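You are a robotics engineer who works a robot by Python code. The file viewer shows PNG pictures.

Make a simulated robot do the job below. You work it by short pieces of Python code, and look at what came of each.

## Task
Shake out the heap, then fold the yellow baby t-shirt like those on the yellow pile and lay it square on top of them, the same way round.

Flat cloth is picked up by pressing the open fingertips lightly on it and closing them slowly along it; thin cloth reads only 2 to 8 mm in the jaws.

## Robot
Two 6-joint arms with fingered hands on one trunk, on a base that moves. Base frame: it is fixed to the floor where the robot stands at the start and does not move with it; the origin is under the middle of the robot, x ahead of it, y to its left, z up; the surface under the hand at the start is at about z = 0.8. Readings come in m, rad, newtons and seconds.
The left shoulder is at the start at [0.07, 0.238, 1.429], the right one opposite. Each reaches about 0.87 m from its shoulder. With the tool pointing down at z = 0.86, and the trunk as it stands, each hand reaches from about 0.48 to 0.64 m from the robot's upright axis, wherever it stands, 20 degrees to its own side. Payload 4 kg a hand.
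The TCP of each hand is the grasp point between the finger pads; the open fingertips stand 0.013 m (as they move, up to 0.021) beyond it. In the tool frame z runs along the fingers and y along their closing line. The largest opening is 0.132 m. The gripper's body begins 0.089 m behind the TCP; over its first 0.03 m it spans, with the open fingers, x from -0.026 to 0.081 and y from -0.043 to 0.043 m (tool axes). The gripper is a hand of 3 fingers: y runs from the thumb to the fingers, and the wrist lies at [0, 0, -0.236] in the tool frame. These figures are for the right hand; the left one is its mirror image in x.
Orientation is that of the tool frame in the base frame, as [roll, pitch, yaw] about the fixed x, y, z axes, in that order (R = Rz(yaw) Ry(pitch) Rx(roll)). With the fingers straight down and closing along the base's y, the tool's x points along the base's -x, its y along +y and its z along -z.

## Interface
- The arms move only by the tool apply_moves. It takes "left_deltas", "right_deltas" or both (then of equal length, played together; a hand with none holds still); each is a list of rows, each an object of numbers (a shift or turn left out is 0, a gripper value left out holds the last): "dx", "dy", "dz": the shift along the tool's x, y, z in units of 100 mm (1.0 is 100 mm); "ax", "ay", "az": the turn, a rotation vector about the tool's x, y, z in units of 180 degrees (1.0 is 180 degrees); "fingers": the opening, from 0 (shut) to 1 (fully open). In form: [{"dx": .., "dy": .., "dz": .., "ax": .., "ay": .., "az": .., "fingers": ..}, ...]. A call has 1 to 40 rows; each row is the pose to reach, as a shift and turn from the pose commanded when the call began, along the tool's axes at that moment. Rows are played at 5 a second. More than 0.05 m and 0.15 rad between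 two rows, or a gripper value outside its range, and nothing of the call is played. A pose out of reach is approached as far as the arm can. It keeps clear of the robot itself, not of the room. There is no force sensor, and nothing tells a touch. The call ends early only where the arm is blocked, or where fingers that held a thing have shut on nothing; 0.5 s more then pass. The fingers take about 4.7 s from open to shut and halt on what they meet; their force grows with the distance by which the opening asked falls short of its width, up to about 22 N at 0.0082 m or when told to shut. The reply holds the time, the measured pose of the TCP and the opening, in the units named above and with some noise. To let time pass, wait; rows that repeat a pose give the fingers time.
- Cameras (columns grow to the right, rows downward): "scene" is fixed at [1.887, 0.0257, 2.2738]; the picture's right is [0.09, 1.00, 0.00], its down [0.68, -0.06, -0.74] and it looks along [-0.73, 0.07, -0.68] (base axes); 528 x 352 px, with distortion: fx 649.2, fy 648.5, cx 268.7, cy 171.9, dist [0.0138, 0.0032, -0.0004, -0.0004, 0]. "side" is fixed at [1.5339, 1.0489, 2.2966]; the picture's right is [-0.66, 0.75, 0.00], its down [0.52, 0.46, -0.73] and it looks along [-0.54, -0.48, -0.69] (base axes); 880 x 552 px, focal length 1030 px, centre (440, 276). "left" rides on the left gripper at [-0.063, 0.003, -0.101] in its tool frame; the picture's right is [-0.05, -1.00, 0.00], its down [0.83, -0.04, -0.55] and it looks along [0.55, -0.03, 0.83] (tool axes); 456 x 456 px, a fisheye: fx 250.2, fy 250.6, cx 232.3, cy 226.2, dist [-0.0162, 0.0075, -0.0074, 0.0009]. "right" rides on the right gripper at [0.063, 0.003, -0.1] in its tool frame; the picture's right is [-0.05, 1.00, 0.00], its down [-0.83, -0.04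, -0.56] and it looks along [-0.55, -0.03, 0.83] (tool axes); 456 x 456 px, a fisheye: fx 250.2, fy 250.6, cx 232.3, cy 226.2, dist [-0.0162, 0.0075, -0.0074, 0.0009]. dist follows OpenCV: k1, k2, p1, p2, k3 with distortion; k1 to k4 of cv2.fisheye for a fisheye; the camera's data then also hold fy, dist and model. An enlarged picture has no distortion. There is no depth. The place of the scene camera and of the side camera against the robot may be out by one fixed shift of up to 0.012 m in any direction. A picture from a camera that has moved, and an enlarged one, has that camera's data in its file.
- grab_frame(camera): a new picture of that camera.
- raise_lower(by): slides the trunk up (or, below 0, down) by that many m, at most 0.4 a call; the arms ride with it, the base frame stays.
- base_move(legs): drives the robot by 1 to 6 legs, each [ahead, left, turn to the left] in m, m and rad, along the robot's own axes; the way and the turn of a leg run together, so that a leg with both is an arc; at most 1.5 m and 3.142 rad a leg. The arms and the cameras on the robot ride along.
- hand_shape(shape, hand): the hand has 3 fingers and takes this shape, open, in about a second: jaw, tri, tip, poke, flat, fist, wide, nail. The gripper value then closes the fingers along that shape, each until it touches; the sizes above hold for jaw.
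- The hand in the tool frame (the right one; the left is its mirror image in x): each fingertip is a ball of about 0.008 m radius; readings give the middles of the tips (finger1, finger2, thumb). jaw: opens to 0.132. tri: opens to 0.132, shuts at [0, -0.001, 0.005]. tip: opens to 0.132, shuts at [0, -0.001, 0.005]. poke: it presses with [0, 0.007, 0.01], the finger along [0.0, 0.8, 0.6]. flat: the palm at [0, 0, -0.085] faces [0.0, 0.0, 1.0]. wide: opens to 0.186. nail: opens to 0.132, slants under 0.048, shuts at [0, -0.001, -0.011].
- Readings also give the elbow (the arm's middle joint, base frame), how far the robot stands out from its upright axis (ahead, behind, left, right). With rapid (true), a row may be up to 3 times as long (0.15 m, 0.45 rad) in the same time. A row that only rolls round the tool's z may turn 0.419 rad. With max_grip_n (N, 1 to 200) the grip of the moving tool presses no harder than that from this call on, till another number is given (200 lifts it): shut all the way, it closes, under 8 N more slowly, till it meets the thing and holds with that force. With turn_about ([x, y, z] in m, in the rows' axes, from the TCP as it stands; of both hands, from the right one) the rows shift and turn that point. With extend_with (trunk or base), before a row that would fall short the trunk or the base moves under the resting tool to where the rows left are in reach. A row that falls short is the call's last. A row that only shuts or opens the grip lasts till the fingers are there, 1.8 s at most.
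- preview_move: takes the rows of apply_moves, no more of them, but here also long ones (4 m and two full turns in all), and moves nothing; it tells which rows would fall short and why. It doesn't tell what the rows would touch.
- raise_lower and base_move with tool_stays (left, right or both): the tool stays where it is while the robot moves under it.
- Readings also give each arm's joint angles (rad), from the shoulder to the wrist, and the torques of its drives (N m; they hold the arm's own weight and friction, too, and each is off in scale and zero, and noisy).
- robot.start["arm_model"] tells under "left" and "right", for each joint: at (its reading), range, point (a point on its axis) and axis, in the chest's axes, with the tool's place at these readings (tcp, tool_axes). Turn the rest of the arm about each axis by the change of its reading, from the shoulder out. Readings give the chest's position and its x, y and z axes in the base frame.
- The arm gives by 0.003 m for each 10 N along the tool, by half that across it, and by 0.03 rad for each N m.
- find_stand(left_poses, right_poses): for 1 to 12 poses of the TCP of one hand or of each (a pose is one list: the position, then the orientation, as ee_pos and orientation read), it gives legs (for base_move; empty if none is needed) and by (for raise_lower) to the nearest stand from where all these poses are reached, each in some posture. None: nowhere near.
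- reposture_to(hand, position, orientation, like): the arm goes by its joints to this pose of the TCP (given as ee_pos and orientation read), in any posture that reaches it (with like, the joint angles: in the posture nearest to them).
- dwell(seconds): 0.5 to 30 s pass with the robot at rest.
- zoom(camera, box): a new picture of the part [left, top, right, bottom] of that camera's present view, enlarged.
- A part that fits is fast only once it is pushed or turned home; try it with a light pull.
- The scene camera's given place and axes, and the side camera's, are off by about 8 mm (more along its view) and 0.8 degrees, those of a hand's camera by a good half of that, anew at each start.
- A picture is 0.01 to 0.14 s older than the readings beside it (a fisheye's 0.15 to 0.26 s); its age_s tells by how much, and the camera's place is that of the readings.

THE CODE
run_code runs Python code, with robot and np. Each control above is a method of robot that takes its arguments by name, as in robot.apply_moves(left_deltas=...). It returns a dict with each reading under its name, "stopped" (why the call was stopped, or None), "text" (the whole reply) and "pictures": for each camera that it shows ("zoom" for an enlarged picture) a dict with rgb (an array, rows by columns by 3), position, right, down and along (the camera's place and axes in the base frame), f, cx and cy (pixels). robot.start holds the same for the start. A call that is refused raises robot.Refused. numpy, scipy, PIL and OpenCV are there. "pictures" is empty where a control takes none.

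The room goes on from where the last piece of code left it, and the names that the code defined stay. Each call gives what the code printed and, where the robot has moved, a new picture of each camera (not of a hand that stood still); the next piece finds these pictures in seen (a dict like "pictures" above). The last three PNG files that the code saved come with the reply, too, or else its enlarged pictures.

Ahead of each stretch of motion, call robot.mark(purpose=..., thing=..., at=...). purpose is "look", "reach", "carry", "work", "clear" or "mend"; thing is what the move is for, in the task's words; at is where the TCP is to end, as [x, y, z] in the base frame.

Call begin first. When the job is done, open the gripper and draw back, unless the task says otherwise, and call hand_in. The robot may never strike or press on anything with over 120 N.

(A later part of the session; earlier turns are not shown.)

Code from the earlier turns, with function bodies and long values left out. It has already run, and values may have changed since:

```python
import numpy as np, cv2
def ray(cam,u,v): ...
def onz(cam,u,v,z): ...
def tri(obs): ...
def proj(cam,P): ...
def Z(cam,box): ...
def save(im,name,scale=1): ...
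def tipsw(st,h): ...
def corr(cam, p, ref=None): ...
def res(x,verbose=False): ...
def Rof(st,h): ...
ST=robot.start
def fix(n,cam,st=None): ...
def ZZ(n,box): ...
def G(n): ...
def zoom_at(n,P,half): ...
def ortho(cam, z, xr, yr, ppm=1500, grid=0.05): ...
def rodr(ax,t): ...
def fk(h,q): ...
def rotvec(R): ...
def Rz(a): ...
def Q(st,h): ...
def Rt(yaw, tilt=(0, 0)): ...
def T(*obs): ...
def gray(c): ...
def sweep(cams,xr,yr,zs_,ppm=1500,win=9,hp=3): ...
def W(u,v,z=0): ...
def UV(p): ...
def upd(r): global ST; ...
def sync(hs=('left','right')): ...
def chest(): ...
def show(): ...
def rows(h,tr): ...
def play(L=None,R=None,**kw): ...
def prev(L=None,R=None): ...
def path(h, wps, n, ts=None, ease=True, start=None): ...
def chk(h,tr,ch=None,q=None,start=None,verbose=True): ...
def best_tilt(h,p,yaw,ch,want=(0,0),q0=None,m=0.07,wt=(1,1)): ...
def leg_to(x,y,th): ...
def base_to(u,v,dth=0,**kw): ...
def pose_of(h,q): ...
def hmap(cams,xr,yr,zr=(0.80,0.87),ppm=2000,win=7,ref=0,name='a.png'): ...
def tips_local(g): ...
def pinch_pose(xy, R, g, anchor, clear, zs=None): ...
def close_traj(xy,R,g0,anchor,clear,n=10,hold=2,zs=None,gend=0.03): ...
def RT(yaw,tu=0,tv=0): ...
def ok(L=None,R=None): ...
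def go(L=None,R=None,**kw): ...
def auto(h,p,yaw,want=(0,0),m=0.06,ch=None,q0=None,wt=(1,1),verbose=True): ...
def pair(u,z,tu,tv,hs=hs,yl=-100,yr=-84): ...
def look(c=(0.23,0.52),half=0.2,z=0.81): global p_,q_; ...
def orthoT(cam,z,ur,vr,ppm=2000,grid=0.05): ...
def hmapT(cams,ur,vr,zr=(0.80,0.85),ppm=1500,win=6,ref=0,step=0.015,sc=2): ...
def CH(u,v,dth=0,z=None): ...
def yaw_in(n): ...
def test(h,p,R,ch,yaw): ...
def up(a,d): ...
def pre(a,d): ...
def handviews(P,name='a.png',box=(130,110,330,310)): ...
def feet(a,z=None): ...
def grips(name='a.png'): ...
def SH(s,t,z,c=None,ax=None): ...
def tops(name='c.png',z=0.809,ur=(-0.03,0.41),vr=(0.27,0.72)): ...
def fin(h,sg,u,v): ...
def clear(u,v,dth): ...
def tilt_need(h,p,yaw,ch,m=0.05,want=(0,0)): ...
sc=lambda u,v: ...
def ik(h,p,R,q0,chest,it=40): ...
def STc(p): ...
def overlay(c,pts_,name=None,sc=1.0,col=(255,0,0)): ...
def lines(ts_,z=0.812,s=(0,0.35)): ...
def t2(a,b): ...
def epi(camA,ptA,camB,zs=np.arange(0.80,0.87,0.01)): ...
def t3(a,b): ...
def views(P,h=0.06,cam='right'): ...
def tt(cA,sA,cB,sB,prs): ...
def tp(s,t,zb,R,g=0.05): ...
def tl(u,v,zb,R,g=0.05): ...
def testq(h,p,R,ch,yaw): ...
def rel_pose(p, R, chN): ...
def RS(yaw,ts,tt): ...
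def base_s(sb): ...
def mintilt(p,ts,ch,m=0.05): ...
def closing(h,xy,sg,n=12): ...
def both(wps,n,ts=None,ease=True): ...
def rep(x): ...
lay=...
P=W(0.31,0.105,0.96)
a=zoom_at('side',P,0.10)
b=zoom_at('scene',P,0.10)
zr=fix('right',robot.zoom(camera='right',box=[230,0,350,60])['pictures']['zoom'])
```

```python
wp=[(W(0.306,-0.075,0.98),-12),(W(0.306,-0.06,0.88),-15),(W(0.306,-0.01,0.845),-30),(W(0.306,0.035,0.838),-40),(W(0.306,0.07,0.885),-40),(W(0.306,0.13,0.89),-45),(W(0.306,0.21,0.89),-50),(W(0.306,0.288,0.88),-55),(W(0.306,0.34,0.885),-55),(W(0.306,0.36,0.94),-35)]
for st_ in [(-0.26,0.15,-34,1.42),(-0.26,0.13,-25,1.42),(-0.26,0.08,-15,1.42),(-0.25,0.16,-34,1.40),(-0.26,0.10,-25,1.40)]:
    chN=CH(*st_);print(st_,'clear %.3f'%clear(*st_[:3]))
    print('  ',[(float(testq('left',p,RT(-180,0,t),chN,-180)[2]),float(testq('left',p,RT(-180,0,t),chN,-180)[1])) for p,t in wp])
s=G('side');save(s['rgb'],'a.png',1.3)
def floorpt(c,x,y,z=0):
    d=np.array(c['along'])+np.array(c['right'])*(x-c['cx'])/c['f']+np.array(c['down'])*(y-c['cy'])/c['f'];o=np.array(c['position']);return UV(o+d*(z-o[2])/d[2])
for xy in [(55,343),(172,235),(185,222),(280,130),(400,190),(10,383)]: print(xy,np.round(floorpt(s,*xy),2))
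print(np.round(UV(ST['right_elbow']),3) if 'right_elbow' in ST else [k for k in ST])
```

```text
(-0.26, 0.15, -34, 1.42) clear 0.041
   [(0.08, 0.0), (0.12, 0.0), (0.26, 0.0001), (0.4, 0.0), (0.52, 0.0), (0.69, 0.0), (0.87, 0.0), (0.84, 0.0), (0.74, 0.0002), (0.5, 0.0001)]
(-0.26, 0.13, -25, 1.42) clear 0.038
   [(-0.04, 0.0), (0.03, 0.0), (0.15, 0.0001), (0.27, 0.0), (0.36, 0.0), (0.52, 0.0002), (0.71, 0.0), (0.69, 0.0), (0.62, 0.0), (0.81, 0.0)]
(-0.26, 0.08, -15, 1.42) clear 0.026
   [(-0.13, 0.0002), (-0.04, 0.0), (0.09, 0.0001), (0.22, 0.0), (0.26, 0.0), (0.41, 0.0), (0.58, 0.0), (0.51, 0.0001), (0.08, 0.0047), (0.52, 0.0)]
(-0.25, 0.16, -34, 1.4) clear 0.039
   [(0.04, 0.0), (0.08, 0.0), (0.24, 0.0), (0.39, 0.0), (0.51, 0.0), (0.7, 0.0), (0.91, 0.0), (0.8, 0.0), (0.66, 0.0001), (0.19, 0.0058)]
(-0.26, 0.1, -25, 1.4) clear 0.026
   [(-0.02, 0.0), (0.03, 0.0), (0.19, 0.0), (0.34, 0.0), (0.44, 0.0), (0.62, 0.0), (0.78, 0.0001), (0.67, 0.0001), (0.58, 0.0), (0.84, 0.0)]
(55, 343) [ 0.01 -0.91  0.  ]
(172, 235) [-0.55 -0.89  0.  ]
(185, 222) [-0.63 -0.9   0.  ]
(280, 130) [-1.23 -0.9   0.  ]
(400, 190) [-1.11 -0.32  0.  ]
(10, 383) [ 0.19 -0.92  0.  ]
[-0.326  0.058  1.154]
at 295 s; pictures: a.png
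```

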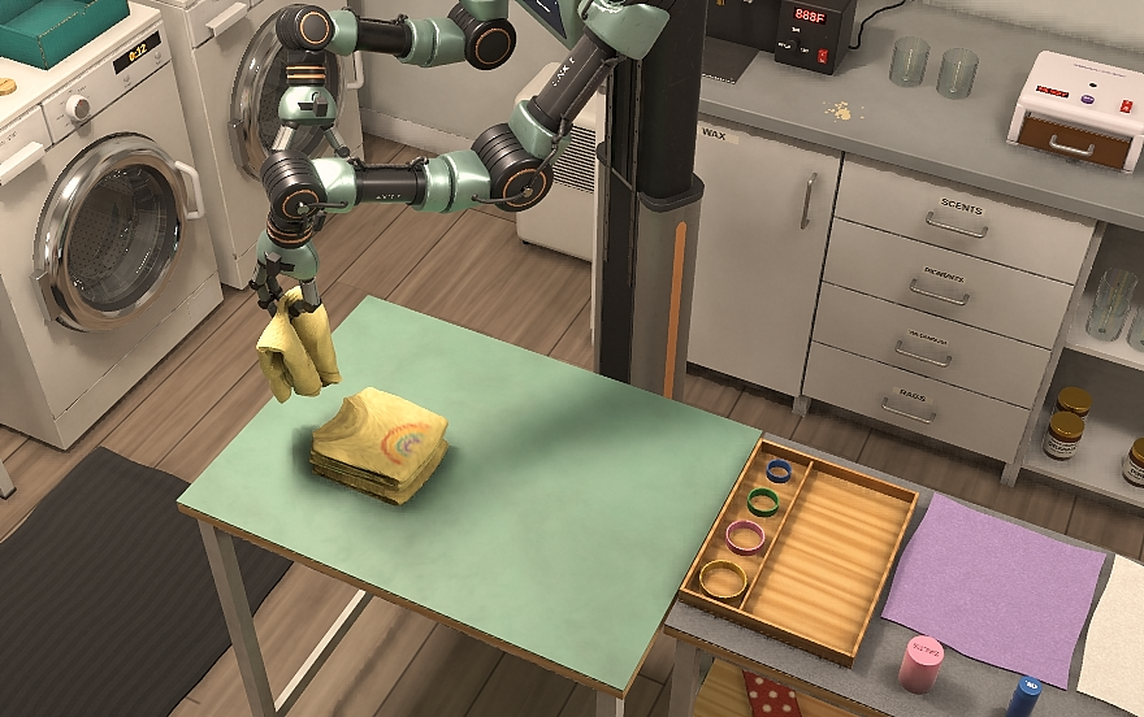

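```python
for st_ in [(-0.29,0.17,-36,1.41),(-0.27,0.21,-42,1.41),(-0.255,0.23,-45,1.41),(-0.27,0.19,-39,1.41),(-0.255,0.22,-42,1.40)]:
    chN=CH(*st_);print(st_,'clear %.3f'%clear(*st_[:3]))
    rs=[testq('left',p,RT(-180,0,t),chN,-180) for p,t in wp]
    print('  ',[(float(r[2]),float(r[1])) for r in rs]); print('   elbow',[float(r[0][2]) for r in rs])
    c0=chest();pn=np.array(ST['left_ee_pos']);d=chN[3]-c0[3];pn2=Rz(d)@(pn-np.array([c0[0],c0[1],0]))+np.array([chN[0],chN[1],0]);print('   rides to',np.round(UV(pn2),3))
```

```text
(-0.29, 0.17, -36, 1.41) clear 0.075
   [(0.17, 0.0), (0.2, 0.0), (0.3, 0.0001), (0.42, 0.0), (0.54, 0.0), (0.7, 0.0), (0.88, 0.0), (0.85, 0.0), (0.76, 0.0), (0.59, 0.0001)]
   elbow [1.13, 0.91, 1.03, 1.06, 1.31, 1.33, 1.25, 1.0, 0.89, 1.43]
   rides to [ 0.267 -0.061  1.05 ]
(-0.27, 0.21, -42, 1.41) clear 0.078
   [(0.19, 0.0), (0.21, 0.0), (0.32, 0.0001), (0.45, 0.0), (0.58, 0.0), (0.76, 0.0), (0.86, 0.0), (0.64, 0.0001), (0.48, 0.0001), (0.23, 0.0245)]
   elbow [1.21, 1.01, 1.15, 1.19, 1.43, 1.46, 1.4, 1.2, 1.12, 1.54]
   rides to [ 0.26  -0.078  1.05 ]
(-0.255, 0.23, -45, 1.41) clear 0.078
   [(0.19, 0.0), (0.21, 0.0), (0.33, 0.0001), (0.46, 0.0), (0.6, 0.0), (0.78, 0.0), (0.76, 0.0001), (0.53, 0.0), (0.33, 0.0), (-0.31, 0.0387)]
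   elbow [1.26, 1.07, 1.21, 1.26, 1.5, 1.54, 1.49, 1.3, 1.23, 1.58]
   rides to [ 0.259 -0.085  1.05 ]
(-0.27, 0.19, -39, 1.41) clear 0.068
   [(0.15, 0.0), (0.18, 0.0), (0.3, 0.0001), (0.43, 0.0), (0.55, 0.0), (0.73, 0.0), (0.92, 0.0), (0.73, 0.0001), (0.58, 0.0), (0.04, 0.0069)]
   elbow [1.22, 1.01, 1.14, 1.18, 1.42, 1.44, 1.37, 1.15, 1.06, 1.52]
   rides to [ 0.274 -0.07   1.05 ]
(-0.255, 0.22, -42, 1.4) clear 0.074
   [(0.15, 0.0), (0.17, 0.0), (0.29, 0.0), (0.43, 0.0), (0.56, 0.0), (0.75, 0.0), (0.81, 0.0), (0.61, 0.0001), (0.41, 0.0001), (-0.02, 0.0421)]
   elbow [1.25, 1.07, 1.23, 1.28, 1.51, 1.55, 1.5, 1.32, 1.25, 1.61]
   rides to [ 0.275 -0.068  1.05 ]
at 295 s; pictures: none, as the robot has not moved
```

```python
print(clear(-0.283,0.17,-37))
base_to(-0.283,0.17,-37)
upd(robot.raise_lower(by=-0.065));sync();show()
L=path('left',[(W(0.295,-0.085,0.92),RT(-180,0,-12),None),(W(0.306,-0.05,0.865),RT(-180,0,-20),None),(W(0.306,0.0,0.842),RT(-180,0,-32),None)],11,ts=[0.36,0.7,1.0])
print(ok(L))
```

```text
0.06824297990338662
left [ 0.7405 -0.3558  0.9864] uv [ 0.2742 -0.0721  0.9864] err mm [0. 0. 0.] rot 0.0 w 0.0076 q [ 0.51 -0.13  1.38  0.06 -1.76 -0.91]
right [ 0.5008 -0.5569  0.9809] uv [-0.0101 -0.2028  0.9809] err mm [0. 0. 0.] rot 0.0 w 0.0428 q [-0.07  0.03  2.03  0.51 -1.66  0.13]
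t 298.0 base [0.1397, -0.2664, -0.385] [-0.2817  0.1727] chest z 1.4106
left n 11 step 0.025 rot 0.065 dq 0.11 margin 0.10 (0, 1) err 0.0000 bad [] q [ 0.29  0.17  1.12  0.68 -1.15 -1.14]
True
at 298 s; pictures: scene, right, left, side
```

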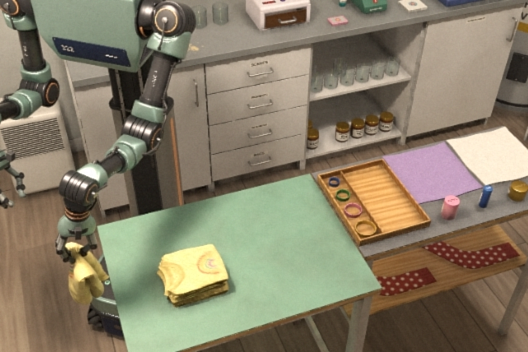

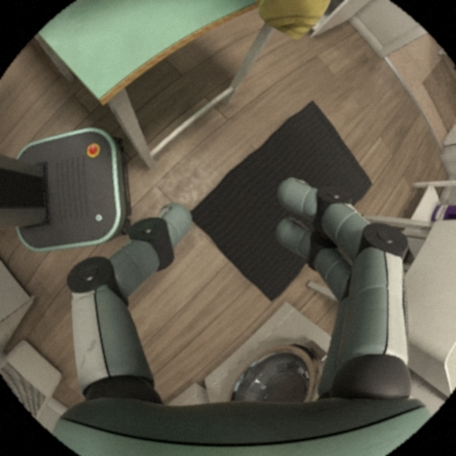

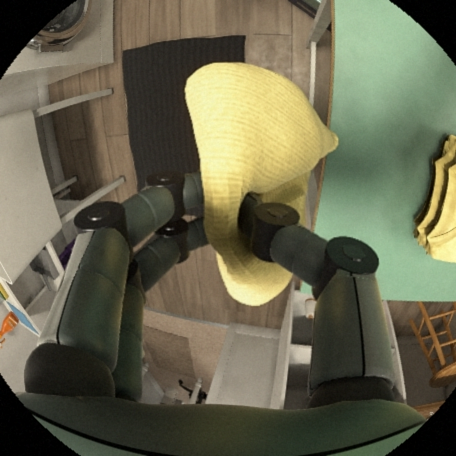

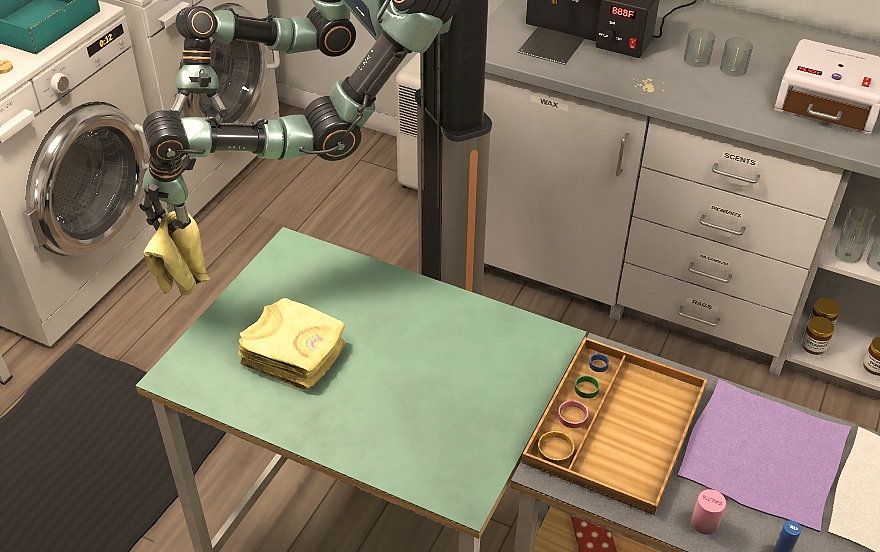

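```python
go(L)
P=W(0.306,0.0,0.79)
a=zoom_at('side',P,0.13);b=zoom_at('scene',P,0.13)
save(a['rgb'],'a.png',1.3);save(b['rgb'],'b.png',2)
zr=fix('right',robot.zoom(camera='right',box=[170,0,330,130])['pictures']['zoom'])
save(zr['rgb'],'c.png',2)
```

```text
left n 11 step 0.025 rot 0.065 dq 0.11 margin 0.10 (0, 1) err 0.0000 bad [] q [ 0.29  0.17  1.12  0.68 -1.15 -1.14]
left [ 0.7518 -0.277   0.8417] uv [0.3059 0.0009 0.8417] err mm [-0.4  0.8 -0.3] rot 0.1 w 0.0076 q [ 0.28  0.17  1.15  0.67 -1.15 -1.13]
right [ 0.5008 -0.5559  0.9806] uv [-0.0098 -0.2019  0.9806] err mm [ 0.   1.  -0.3] rot 0.1 w 0.0428 q [-0.07  0.02  2.03  0.51 -1.66  0.13]
t 301.3 base [0.1397, -0.2664, -0.385] [-0.2817  0.1727] chest z 1.4107
at 303 s; pictures: scene, left, side, a.png, b.png, c.png
```

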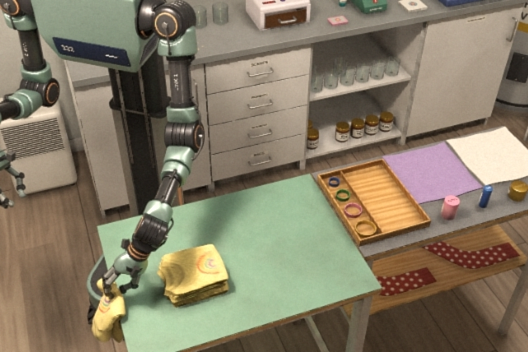

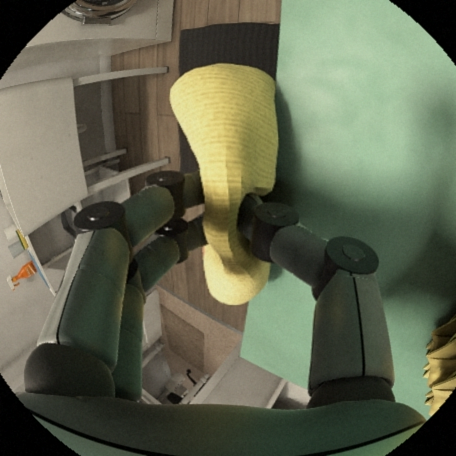

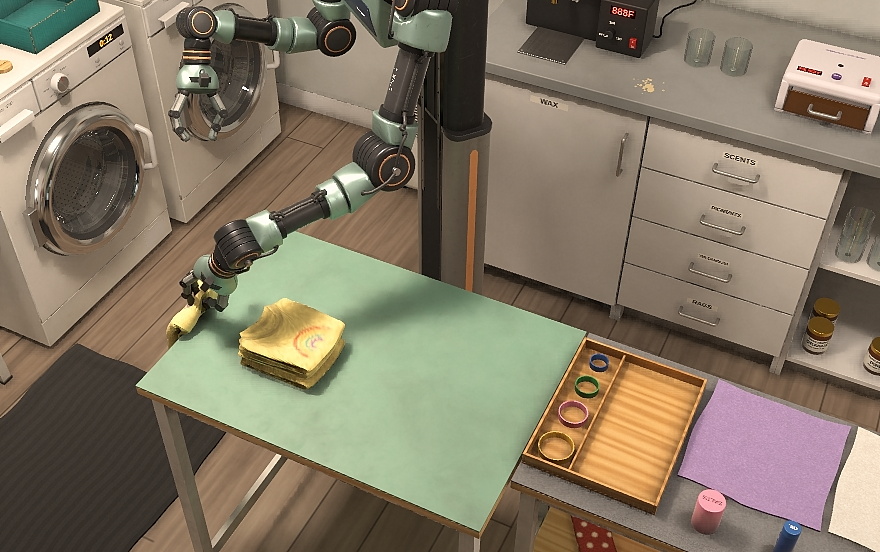

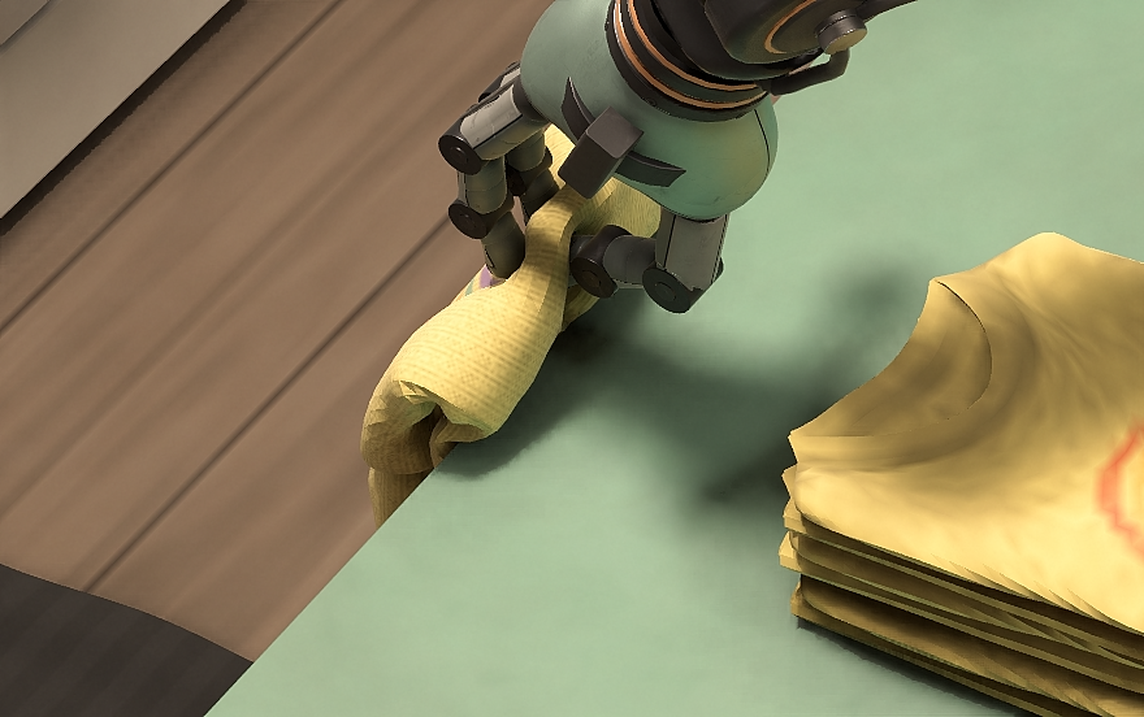

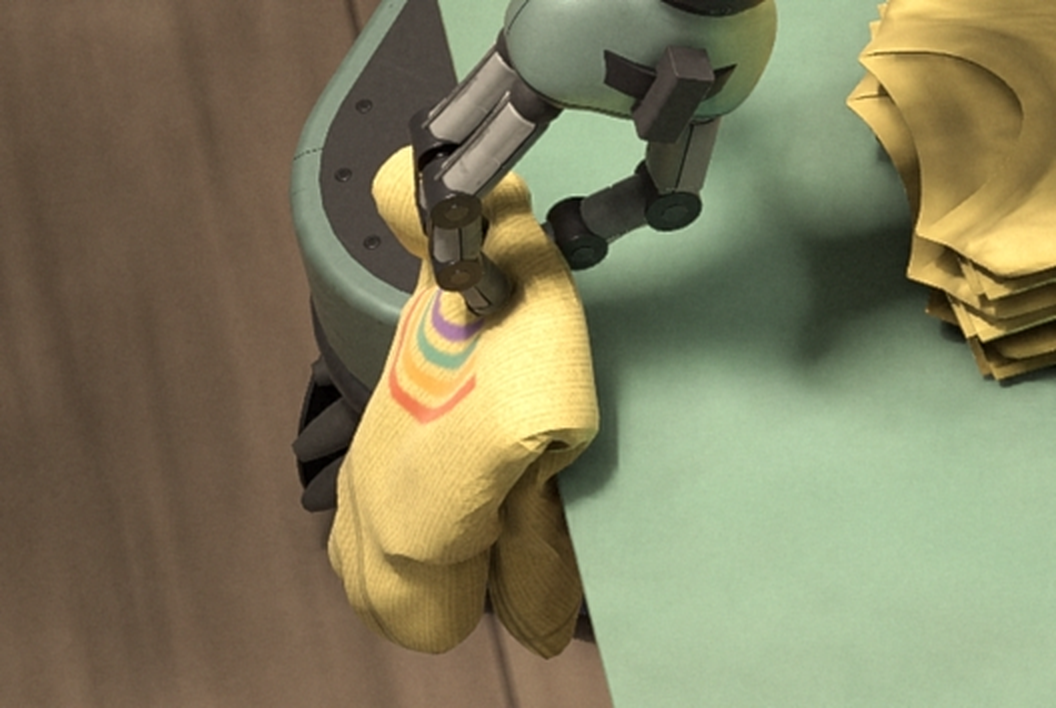

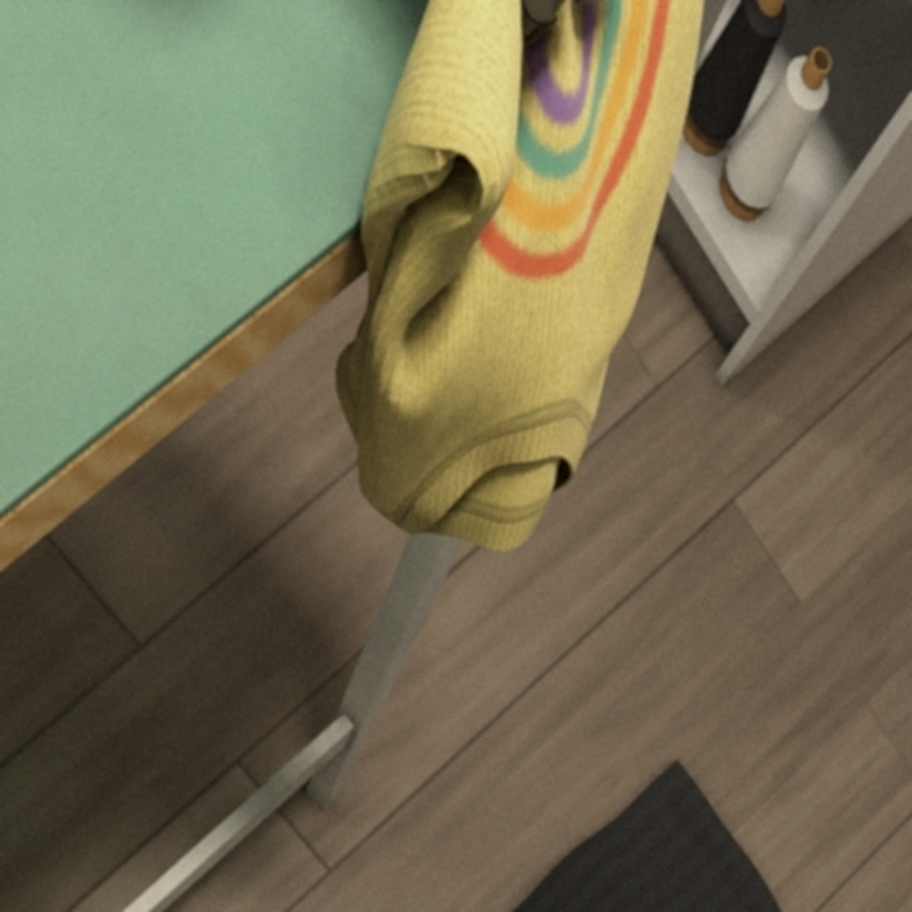

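```python
L=path('left',[(W(0.306,0.02,0.832),RT(-180,0,-35),None),(W(0.306,0.048,0.831),RT(-180,0,-37),None)],5)
go(L)
def v3(P,h=0.13,box=[150,0,310,130]):
    global a,b,zr
    a=zoom_at('side',P,h);b=zoom_at('scene',P,h)
    save(a['rgb'],'a.png',1.3);save(b['rgb'],'b.png',2)
    zr=fix('right',robot.zoom(camera='right',box=box)['pictures']['zoom'])
    save(zr['rgb'],'c.png',2)
v3(W(0.306,0.02,0.80))
```

```text
left n 5 step 0.013 rot 0.024 dq 0.06 margin 0.35 (0, 1) err 0.0002 bad [] q [ 0.19  0.28  1.14  0.91 -1.08 -1.26]
left [ 0.7395 -0.2312  0.8303] uv [0.3061 0.0483 0.8303] err mm [ 0.   0.3 -0.7] rot 0.2 w 0.0076 q [ 0.18  0.28  1.17  0.91 -1.08 -1.25]
right [ 0.5007 -0.5559  0.9805] uv [-0.0099 -0.2018  0.9805] err mm [-0.1  1.  -0.4] rot 0.1 w 0.0428 q [-0.07  0.02  2.03  0.51 -1.66  0.13]
t 304.2 base [0.1397, -0.2663, -0.385] [-0.2817  0.1728] chest z 1.4107
at 306 s; pictures: scene, left, side, a.png, b.png, c.png
```

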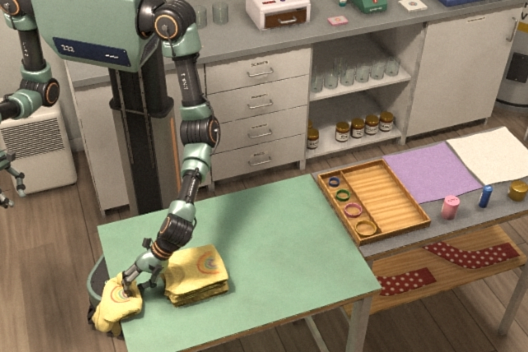

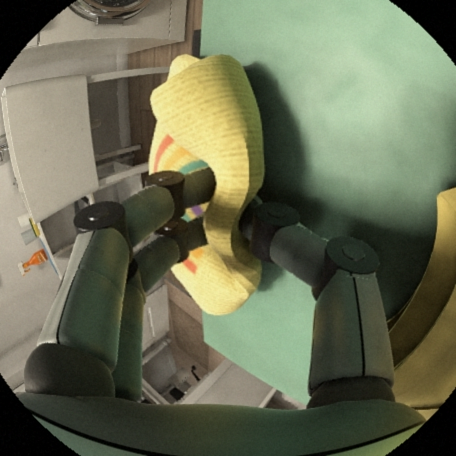

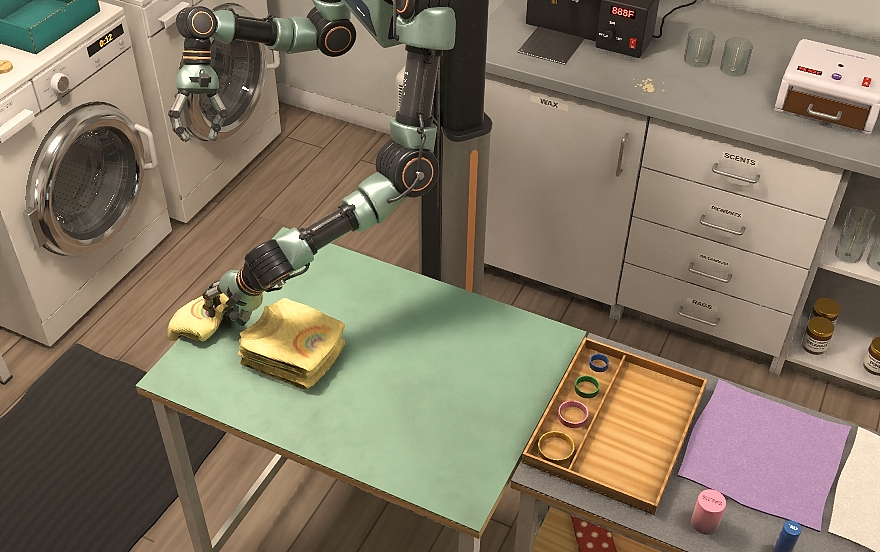

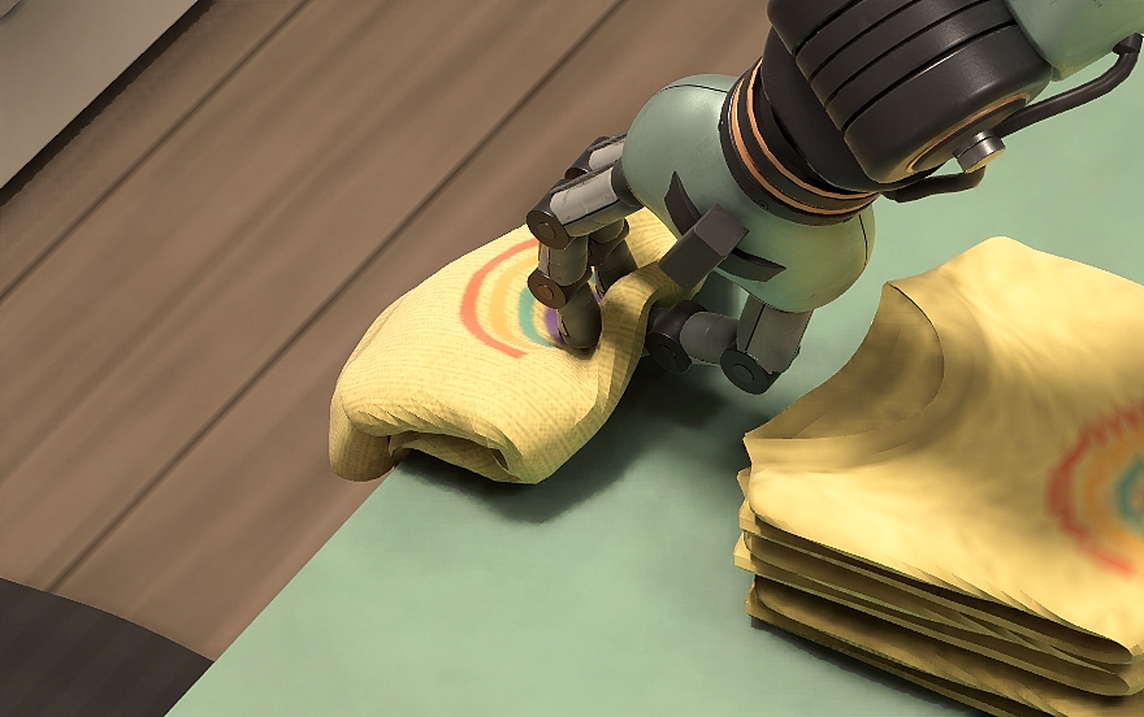

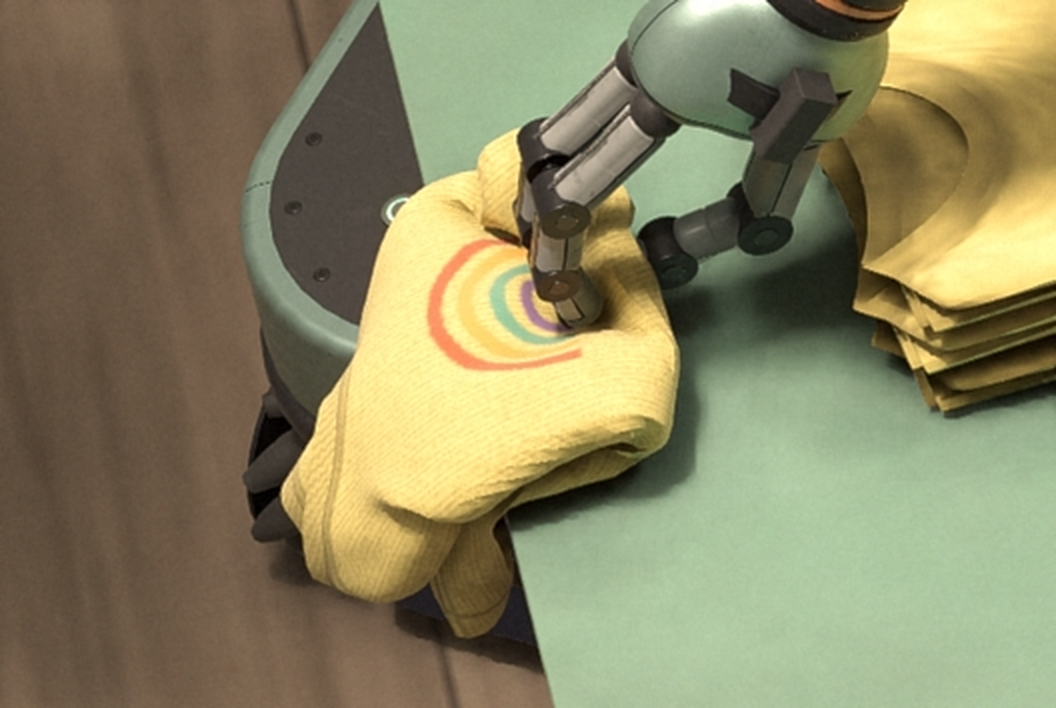

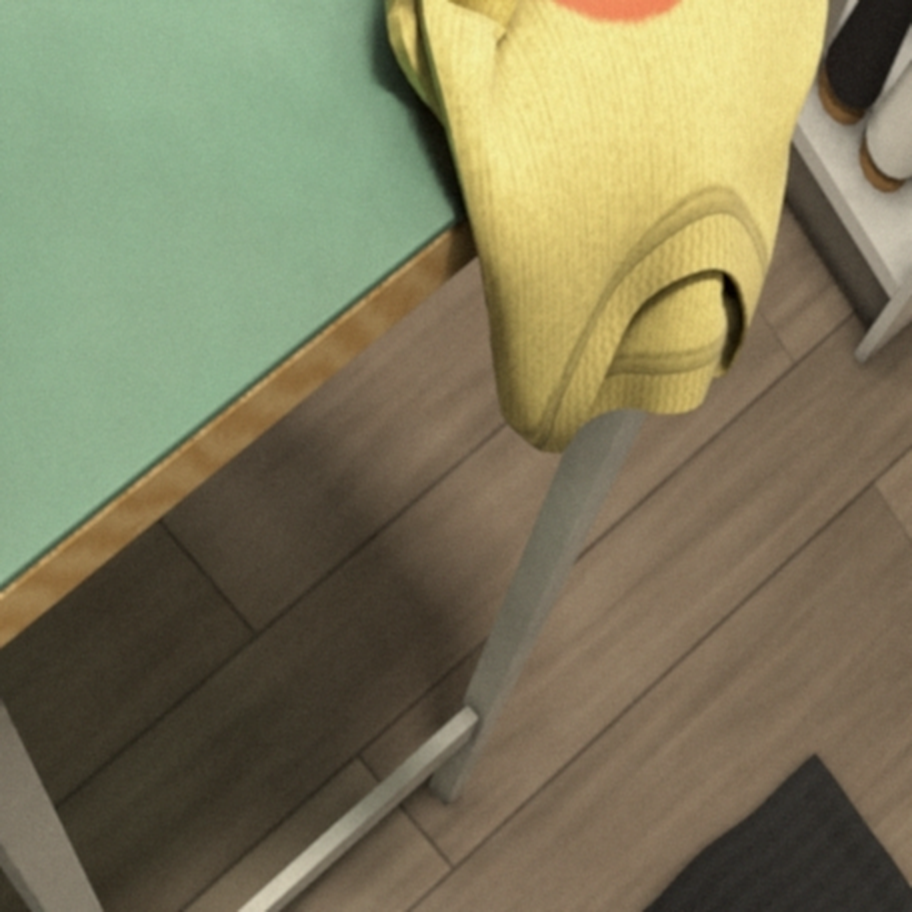

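```python
L=path('left',[(W(0.306,0.064,0.858),RT(-180,0,-39),None),(W(0.306,0.09,0.884),RT(-180,0,-43),None),(W(0.306,0.135,0.899),RT(-180,0,-50),None)],9,ts=[0.3,0.6,1.0])
go(L)
v3(W(0.306,0.08,0.84),0.13,[130,0,290,110])
```

```text
left n 9 step 0.018 rot 0.040 dq 0.10 margin 0.46 (0, 1) err 0.0001 bad [] q [-0.06  0.6   1.37  1.51 -1.02 -1.4 ]
left [ 0.7162 -0.1473  0.8981] uv [0.3058 0.1354 0.8981] err mm [-0.3  0.3 -0.9] rot 0.1 w 0.0076 q [-0.08  0.61  1.39  1.51 -1.01 -1.4 ]
right [ 0.501  -0.5555  0.9806] uv [-0.0095 -0.2015  0.9806] err mm [ 0.2  1.4 -0.3] rot 0.1 w 0.0428 q [-0.06  0.02  2.03  0.51 -1.66  0.13]
t 308.6 base [0.1397, -0.2664, -0.385] [-0.2817  0.1727] chest z 1.4107
at 309 s; pictures: scene, left, side, a.png, b.png, c.png
```

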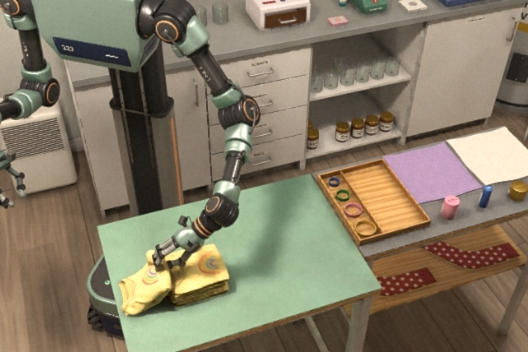

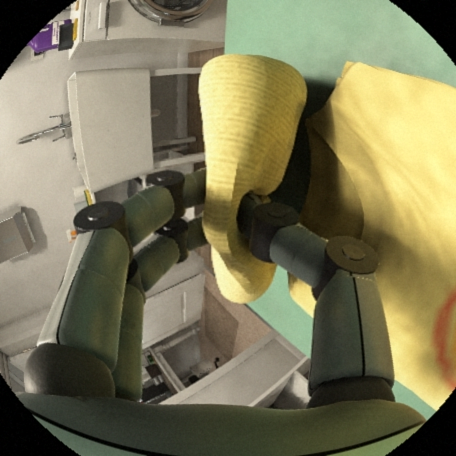

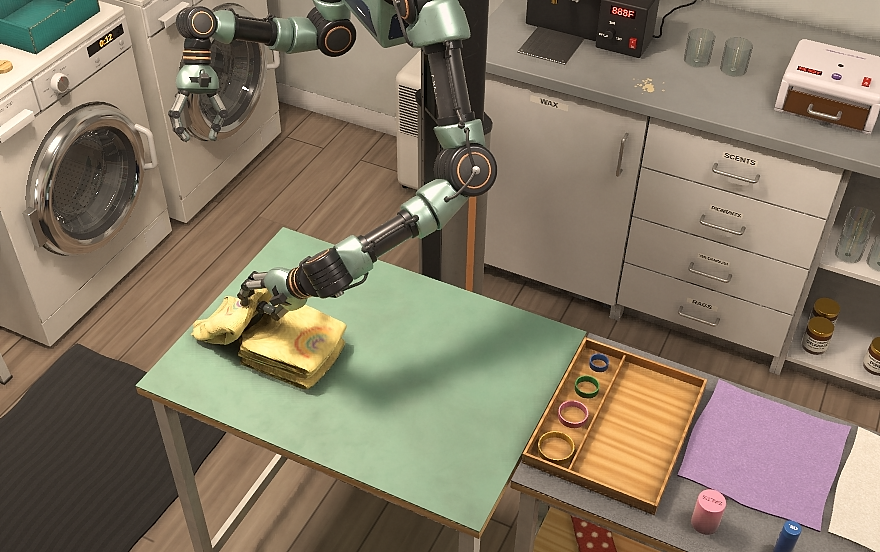

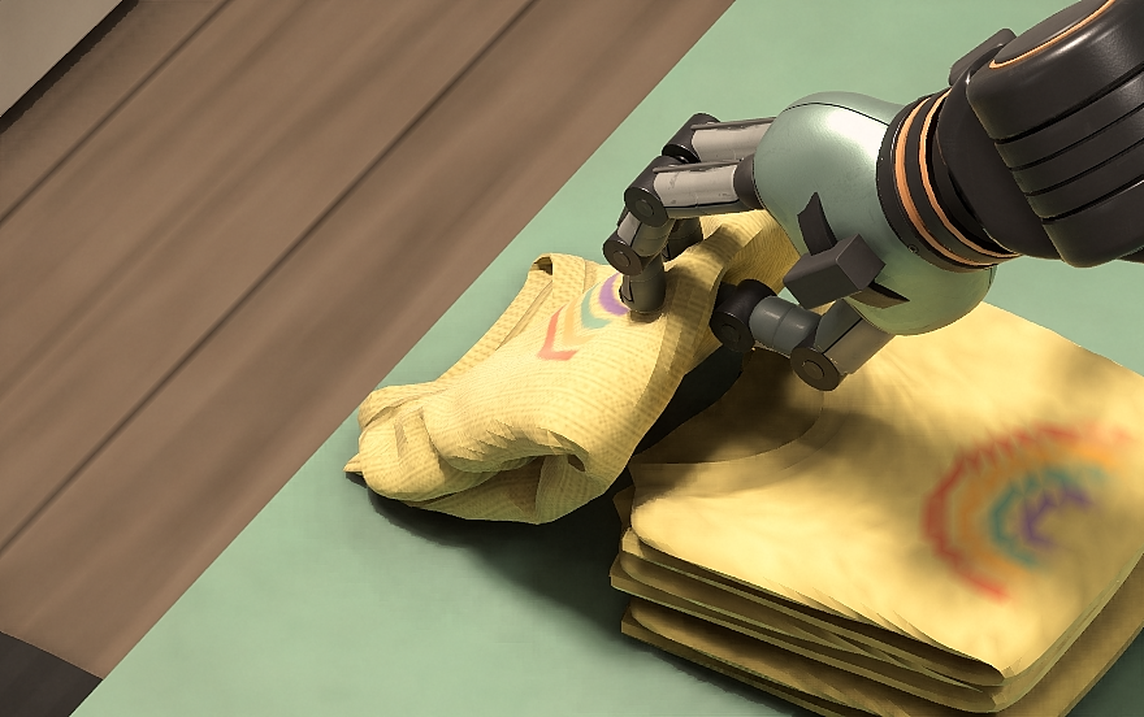

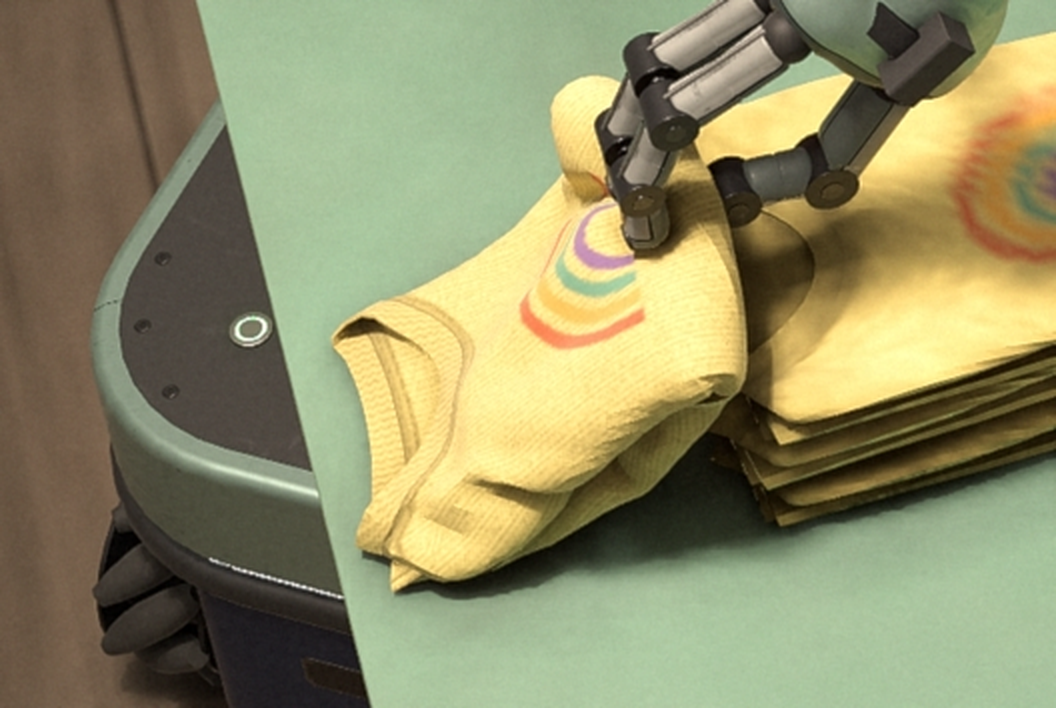

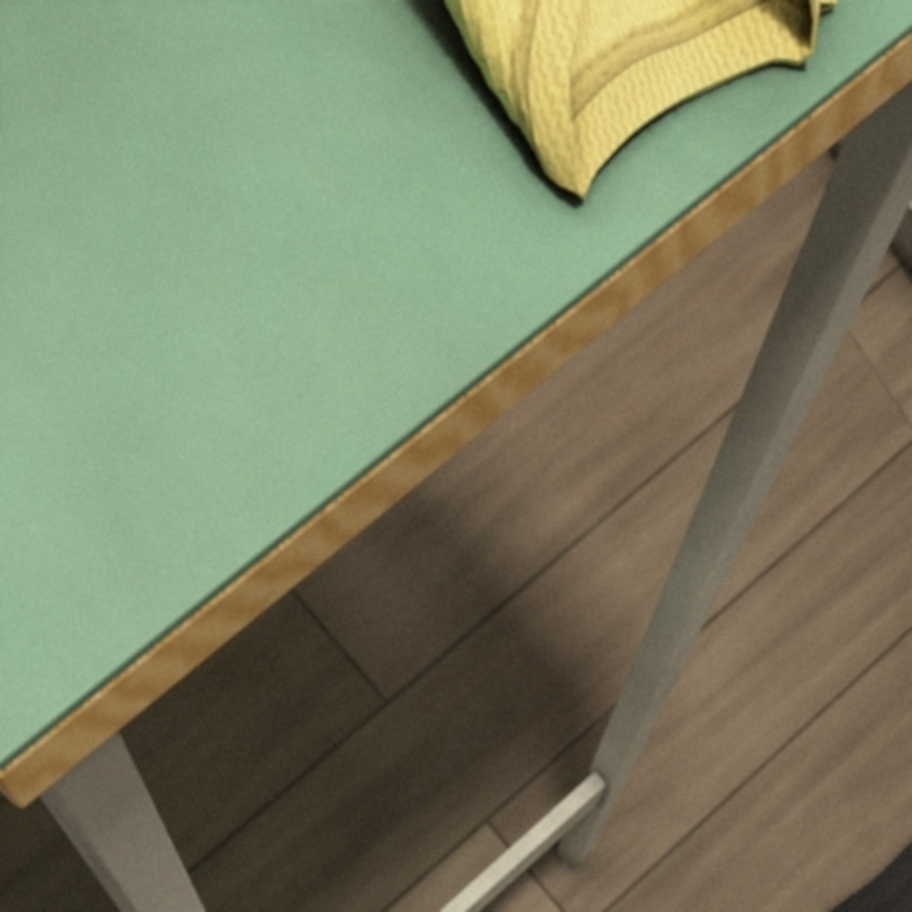

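```python
tt(b,2,a,1.3,[((395,590),(345,470)),((333,340),(532,268)),((740,392),(612,470)),((727,372),(575,445)),((556,346),(540,357)),((644,312),(575,352)),((640,495),(540,522)),((470,483),(422,413))]);
tt(b,2,zr,2,[((333,340),(582,197)),((357,542),(804,67)),((395,590),(835,3))]);
```

```text
(395, 590) (345, 470) uv [0.3643 0.0168 0.8073] st [ 0.2738 -0.5035  0.8073] [1. 1.]
(333, 340) (532, 268) uv [0.2495 0.0173 0.8083] st [ 0.1601 -0.4875  0.8083] [0.1 0.1]
(740, 392) (612, 470) uv [0.3701 0.144  0.8709] st [ 0.2966 -0.3781  0.8709] [2.4 2.4]
(727, 372) (575, 445) uv [0.3796 0.1396 0.8926] st [ 0.3055 -0.3837  0.8926] [0.6 0.6]
(556, 346) (540, 357) uv [0.3318 0.0888 0.87  ] st [ 0.2512 -0.4277  0.87  ] [0.7 0.7]
(644, 312) (575, 352) uv [0.3481 0.1186 0.8981] st [ 0.2714 -0.4004  0.8981] [1.3 1.3]
(640, 495) (540, 522) uv [0.367  0.105  0.8247] st [ 0.2883 -0.4164  0.8247] [1.2 1.2]
(470, 483) (422, 413) uv [0.3548 0.0495 0.8421] st [ 0.2687 -0.4698  0.8421] [1.5 1.5]
(333, 340) (582, 197) uv [0.2454 0.0172 0.8032] st [ 0.1561 -0.4871  0.8032] [0.2 0.2]
(357, 542) (804, 67) uv [0.3367 0.0083 0.802 ] st [ 0.2453 -0.5081  0.802 ] [0. 0.]
(395, 590) (835, 3) uv [0.3604 0.0172 0.8007] st [ 0.27   -0.5026  0.8007] [0.3 0.3]
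at 309 s; pictures: none, as the robot has not moved
```

```python
L=path('left',[(W(0.308,0.18,0.9),RT(-180,0,-52),None),(W(0.309,0.23,0.895),RT(-180,0,-54),None)],8)
go(L)
look((0.306,0.19),0.13,0.86)
tops('c.png',0.86,(0.17,0.44),(0.02,0.38))
```

```text
left n 8 step 0.015 rot 0.011 dq 0.07 margin 0.78 (0, 1) err 0.0000 bad [] q [-0.19  0.78  1.23  1.93 -1.02 -1.72]
left [ 0.6942 -0.0549  0.8949] uv [0.3089 0.2303 0.8949] err mm [-0.1  0.3 -0.1] rot 0.2 w 0.0076 q [-0.21  0.79  1.25  1.94 -1.01 -1.72]
right [ 0.501  -0.5553  0.9807] uv [-0.0095 -0.2013  0.9807] err mm [ 0.2  1.6 -0.2] rot 0.1 w 0.0428 q [-0.06  0.02  2.03  0.51 -1.66  0.13]
t 310.6 base [0.1397, -0.2664, -0.385] [-0.2817  0.1727] chest z 1.4107
at 311 s; pictures: scene, left, side, a.png, b.png, c.png
```

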